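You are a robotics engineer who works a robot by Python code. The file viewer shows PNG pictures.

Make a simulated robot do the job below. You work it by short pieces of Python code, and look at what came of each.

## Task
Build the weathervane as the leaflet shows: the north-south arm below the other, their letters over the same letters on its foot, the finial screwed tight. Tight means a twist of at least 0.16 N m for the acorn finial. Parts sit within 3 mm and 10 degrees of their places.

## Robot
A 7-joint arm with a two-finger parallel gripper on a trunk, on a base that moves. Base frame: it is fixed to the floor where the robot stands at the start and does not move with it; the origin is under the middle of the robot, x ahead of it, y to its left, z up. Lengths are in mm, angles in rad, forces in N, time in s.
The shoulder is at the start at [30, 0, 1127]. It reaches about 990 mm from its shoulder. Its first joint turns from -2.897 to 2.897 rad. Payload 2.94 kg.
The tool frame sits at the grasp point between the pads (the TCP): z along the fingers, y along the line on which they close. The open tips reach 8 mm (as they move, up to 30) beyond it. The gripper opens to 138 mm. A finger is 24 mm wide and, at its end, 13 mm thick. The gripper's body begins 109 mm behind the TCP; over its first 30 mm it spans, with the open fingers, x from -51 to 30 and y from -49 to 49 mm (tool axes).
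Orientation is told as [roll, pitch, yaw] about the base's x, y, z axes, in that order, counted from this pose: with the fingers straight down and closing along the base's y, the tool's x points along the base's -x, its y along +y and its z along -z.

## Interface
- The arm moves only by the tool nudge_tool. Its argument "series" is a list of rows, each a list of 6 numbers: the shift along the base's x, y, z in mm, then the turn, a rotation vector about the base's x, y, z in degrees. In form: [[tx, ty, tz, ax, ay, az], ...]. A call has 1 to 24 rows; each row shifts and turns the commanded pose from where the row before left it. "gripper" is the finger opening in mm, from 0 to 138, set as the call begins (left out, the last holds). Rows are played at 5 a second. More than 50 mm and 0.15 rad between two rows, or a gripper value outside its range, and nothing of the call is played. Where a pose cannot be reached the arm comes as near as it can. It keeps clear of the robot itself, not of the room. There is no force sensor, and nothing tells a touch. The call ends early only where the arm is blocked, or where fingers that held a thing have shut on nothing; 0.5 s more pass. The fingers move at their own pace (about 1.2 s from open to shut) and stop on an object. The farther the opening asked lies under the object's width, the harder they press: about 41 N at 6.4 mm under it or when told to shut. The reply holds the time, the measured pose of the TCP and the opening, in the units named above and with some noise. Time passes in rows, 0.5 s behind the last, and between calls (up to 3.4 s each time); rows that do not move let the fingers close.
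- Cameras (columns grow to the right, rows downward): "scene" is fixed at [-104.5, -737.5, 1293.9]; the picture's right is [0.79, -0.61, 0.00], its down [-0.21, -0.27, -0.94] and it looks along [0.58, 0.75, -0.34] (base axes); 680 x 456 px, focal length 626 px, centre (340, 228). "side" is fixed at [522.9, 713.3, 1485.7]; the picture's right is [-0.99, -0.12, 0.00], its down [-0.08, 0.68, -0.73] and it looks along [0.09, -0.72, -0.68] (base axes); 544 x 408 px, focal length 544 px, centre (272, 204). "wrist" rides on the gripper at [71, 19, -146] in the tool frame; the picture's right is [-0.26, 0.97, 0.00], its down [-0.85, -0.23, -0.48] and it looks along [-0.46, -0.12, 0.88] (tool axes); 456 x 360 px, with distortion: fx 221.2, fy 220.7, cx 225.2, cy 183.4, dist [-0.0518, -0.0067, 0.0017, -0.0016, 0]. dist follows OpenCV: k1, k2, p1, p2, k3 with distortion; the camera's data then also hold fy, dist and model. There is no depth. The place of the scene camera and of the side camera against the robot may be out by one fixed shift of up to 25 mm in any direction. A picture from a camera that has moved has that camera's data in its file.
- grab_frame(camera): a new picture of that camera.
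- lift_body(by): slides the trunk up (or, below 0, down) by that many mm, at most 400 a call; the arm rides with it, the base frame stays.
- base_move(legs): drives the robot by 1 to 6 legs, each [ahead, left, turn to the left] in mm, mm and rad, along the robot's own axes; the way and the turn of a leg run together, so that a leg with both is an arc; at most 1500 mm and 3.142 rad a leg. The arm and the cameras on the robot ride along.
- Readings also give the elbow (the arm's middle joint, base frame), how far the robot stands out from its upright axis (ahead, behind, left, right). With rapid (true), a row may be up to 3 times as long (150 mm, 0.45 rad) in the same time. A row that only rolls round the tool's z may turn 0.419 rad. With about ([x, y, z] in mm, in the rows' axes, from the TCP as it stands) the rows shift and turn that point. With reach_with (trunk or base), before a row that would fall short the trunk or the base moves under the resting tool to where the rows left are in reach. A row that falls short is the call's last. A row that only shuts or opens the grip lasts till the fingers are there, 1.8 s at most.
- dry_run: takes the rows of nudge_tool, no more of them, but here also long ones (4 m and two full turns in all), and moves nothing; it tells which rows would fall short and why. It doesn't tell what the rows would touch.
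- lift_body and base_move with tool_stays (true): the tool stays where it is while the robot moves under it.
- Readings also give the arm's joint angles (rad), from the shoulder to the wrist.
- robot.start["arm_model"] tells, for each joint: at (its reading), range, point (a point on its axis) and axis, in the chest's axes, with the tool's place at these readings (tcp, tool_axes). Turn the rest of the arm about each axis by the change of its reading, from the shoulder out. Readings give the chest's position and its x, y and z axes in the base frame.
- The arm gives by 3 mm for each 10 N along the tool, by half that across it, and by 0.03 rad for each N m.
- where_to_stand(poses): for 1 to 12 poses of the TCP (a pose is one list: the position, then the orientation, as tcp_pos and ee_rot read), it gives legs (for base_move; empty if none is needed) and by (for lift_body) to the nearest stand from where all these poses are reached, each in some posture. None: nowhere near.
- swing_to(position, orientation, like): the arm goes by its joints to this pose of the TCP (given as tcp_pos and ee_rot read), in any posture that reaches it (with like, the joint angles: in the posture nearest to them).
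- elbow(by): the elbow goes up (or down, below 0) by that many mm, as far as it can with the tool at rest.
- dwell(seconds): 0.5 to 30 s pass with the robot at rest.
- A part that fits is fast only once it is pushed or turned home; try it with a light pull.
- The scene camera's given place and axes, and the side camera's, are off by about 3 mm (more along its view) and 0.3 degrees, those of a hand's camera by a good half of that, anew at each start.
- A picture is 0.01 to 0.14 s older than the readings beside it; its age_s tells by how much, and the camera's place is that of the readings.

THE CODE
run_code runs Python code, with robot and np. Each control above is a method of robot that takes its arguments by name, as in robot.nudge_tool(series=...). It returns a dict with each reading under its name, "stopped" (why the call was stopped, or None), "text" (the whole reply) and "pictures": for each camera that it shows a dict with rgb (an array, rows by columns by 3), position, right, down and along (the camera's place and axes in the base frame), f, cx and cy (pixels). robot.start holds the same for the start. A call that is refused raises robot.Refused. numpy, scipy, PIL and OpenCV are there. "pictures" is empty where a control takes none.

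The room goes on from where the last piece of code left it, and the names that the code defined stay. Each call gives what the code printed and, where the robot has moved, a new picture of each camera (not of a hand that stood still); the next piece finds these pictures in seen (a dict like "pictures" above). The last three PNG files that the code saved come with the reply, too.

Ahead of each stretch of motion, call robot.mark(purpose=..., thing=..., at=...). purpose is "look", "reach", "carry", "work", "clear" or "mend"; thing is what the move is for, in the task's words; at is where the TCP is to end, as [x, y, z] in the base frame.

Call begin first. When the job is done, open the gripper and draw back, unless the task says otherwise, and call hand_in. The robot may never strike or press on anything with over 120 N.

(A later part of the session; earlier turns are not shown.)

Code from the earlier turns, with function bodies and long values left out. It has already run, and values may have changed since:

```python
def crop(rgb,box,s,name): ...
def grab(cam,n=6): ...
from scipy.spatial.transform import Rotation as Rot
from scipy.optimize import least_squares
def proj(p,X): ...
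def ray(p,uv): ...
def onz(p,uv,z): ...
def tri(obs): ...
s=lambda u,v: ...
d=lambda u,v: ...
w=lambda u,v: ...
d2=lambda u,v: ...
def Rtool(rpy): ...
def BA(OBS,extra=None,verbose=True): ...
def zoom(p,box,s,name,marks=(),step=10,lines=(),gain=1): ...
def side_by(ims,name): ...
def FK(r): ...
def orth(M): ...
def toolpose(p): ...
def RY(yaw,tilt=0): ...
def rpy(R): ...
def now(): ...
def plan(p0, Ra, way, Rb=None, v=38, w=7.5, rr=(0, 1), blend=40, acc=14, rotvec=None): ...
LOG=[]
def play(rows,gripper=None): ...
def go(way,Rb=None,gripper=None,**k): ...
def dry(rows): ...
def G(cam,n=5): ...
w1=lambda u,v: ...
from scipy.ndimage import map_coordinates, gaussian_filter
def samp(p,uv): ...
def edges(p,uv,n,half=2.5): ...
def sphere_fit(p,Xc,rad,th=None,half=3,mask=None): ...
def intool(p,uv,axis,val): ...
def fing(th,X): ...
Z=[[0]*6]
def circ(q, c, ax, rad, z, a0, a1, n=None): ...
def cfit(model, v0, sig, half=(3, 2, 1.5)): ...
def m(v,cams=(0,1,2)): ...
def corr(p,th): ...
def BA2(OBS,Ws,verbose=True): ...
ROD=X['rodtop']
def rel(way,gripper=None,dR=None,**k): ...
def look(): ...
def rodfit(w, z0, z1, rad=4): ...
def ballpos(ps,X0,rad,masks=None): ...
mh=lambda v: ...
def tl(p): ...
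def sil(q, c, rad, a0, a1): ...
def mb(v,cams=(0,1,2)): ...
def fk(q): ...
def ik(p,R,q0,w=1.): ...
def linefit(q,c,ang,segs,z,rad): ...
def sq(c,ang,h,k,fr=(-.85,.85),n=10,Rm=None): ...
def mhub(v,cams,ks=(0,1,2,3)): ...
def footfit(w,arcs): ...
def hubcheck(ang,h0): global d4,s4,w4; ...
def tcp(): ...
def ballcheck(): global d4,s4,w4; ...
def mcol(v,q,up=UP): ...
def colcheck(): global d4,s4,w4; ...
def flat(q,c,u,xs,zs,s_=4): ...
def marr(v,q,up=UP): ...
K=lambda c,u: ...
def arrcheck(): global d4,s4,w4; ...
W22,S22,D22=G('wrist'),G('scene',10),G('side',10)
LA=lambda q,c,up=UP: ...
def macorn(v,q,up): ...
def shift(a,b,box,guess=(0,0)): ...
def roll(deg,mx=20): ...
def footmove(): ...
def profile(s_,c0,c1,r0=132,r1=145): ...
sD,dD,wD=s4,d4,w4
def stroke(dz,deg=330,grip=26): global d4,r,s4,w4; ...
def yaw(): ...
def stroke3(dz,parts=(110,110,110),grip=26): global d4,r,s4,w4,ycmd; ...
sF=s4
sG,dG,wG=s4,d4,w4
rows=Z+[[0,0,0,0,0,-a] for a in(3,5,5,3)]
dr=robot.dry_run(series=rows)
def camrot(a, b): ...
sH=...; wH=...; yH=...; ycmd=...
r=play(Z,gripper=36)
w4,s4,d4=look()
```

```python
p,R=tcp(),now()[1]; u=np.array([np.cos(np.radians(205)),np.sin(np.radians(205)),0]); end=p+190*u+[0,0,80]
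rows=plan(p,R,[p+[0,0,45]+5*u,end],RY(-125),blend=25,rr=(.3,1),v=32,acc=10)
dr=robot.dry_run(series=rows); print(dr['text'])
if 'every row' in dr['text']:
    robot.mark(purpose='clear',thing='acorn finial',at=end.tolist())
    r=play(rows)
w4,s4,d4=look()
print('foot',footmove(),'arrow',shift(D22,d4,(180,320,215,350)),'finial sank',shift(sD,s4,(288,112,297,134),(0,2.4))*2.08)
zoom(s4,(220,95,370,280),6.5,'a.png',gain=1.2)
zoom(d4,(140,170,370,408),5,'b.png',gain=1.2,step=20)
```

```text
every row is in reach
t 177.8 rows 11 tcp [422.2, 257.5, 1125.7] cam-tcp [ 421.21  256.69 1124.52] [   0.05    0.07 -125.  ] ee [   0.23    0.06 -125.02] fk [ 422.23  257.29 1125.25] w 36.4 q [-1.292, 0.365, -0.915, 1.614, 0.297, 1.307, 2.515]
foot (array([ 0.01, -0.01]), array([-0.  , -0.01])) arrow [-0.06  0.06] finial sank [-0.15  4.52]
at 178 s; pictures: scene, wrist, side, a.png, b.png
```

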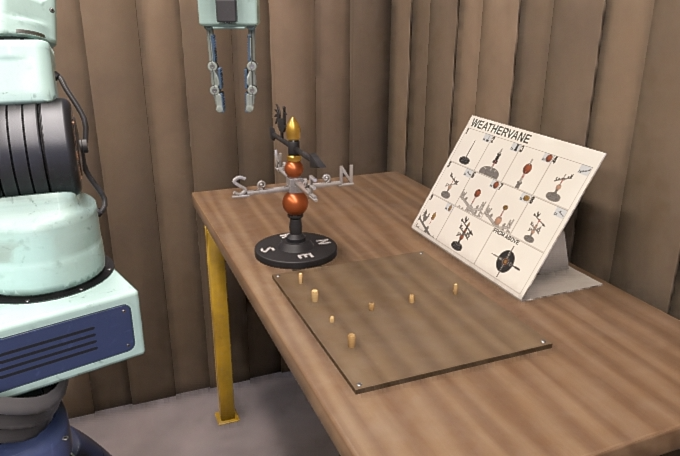

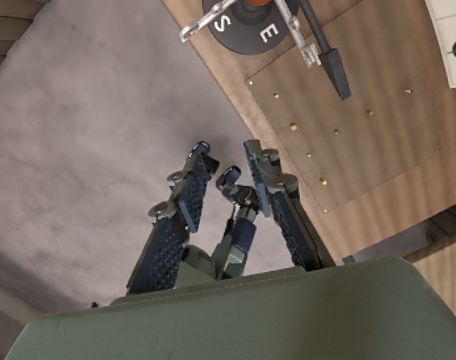

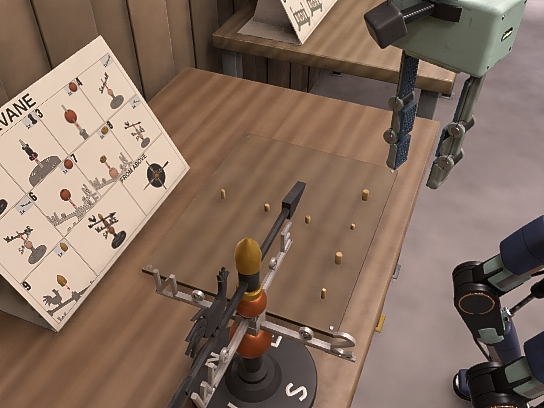

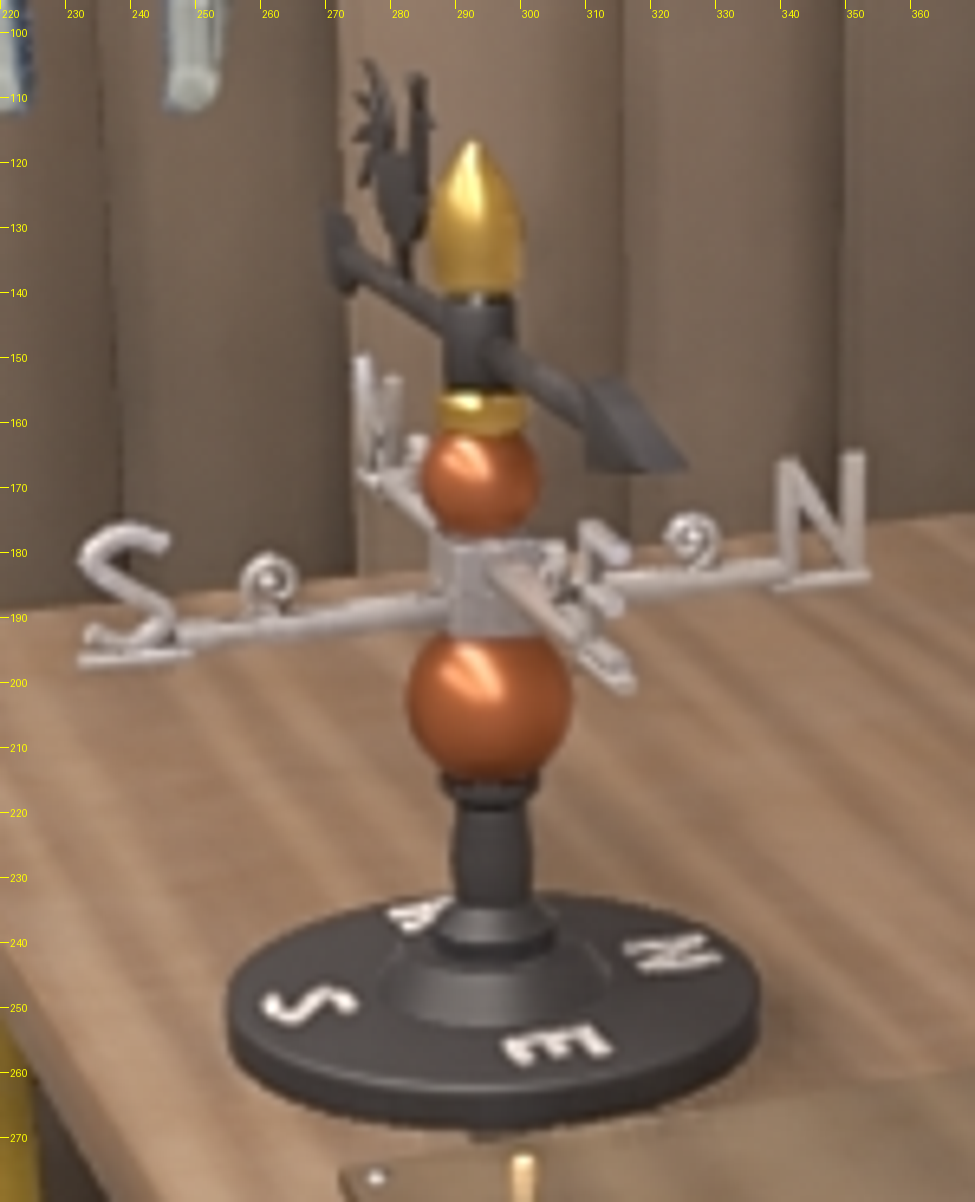

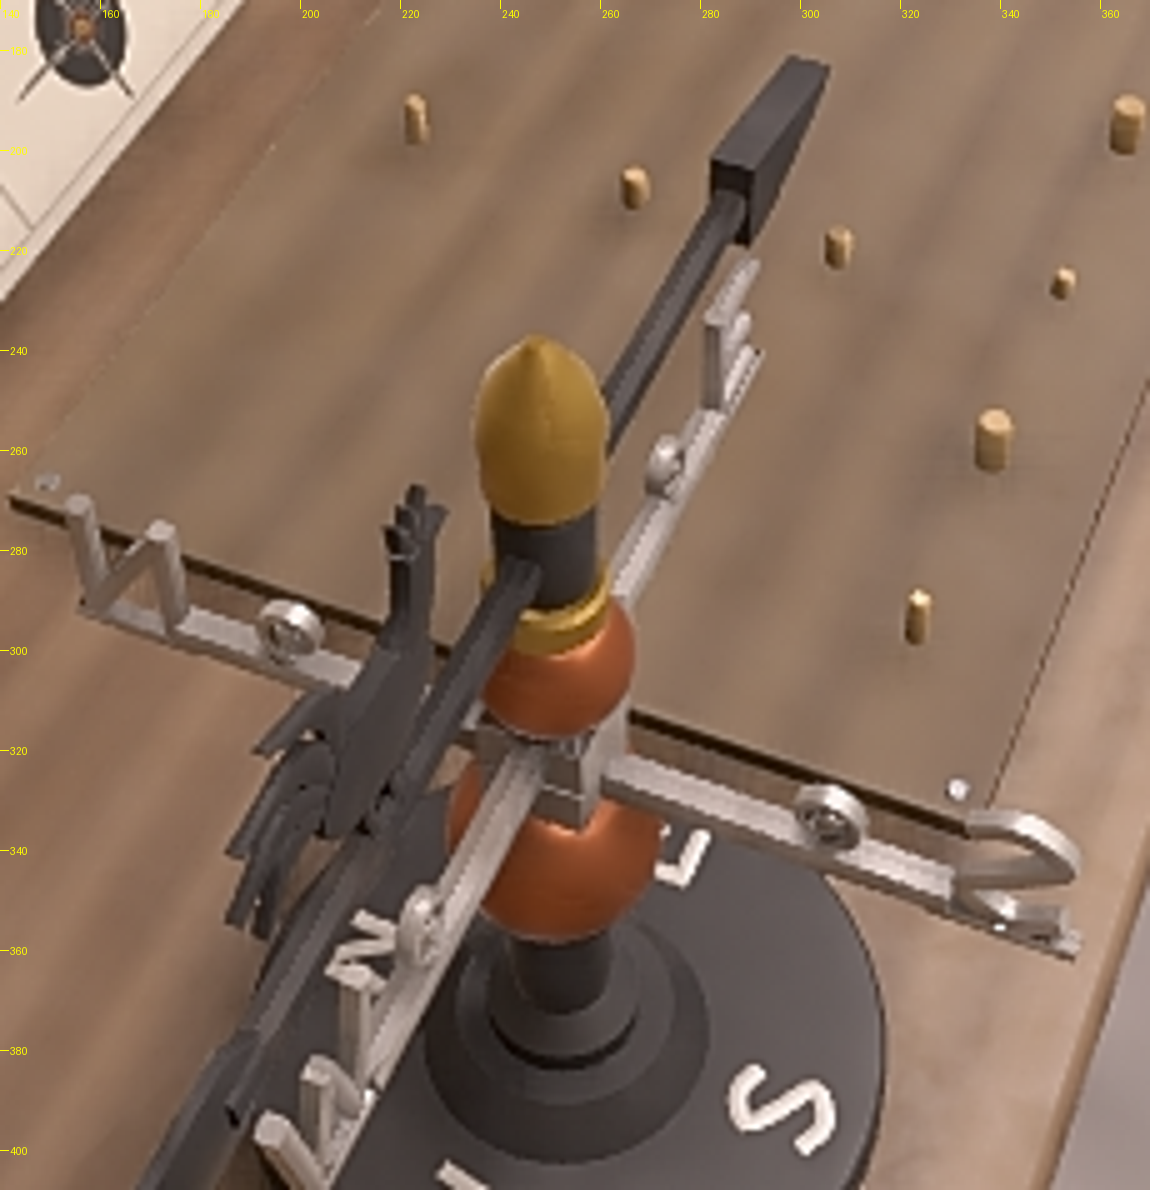

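```python
for n,s_ in(('after stroke 1',sD),('before last stroke',sF),('seated',sG),('tight',sH),('now',s4)):
    a=s_['rgb'][112:122,291:294].mean(1); b_=s_['rgb'][135:145,290:293].mean(1)
    print(n,(a[:,0]-a[:,2]).round(0),(b_[:,0]-b_[:,2]).round(0))
side_by([zoom(q,(282,110,304,148),18,None,step=5,gain=1.2) for q in(sF,sG,sH,s4)],'a.png')
```

```text
after stroke 1 [ 41.  48.  61.  74.  77.  88. 102. 114. 121. 125.] [96. 82. 55. 31. 18. 12.  9.  7.  7.  7.]
before last stroke [ 39.  39.  40.  45.  58.  74.  81.  93. 107. 116.] [96. 97. 95. 86. 66. 39. 18. 10.  7.  7.]
seated [ 39.  39.  39.  44.  57.  75.  84.  90. 101. 113.] [97. 97. 97. 89. 71. 44. 21. 10.  7.  7.]
tight [38. 38. 39. 44. 55. 70. 72. 75. 86. 97.] [98. 98. 98. 91. 71. 44. 20. 10.  7.  6.]
now [ 41.  41.  42.  46.  58.  74.  78.  82.  91. 102.] [101. 100. 100.  92.  72.  44.  21.  10.   7.   6.]
at 178 s; pictures: a.png
```

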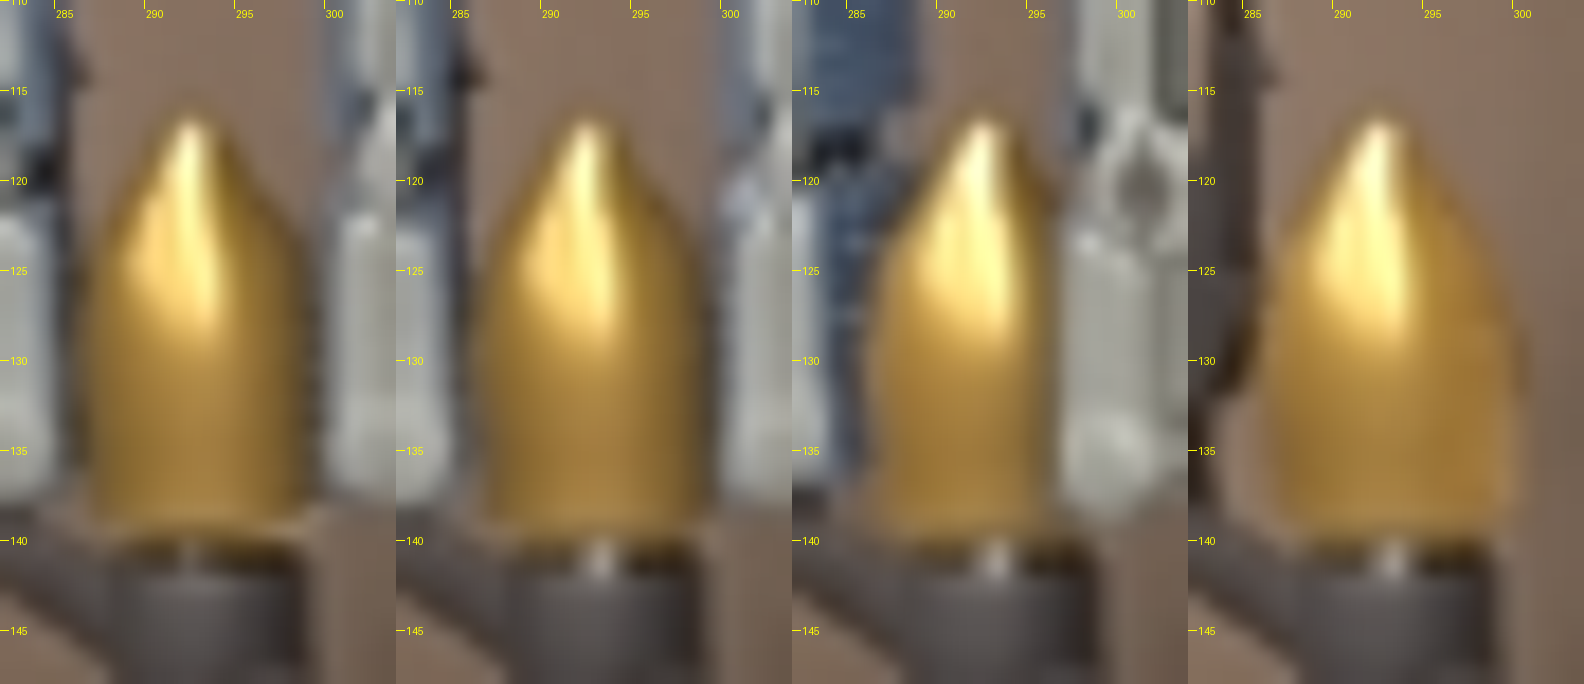

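Request:
hand_in()

```text
Handed in.
```

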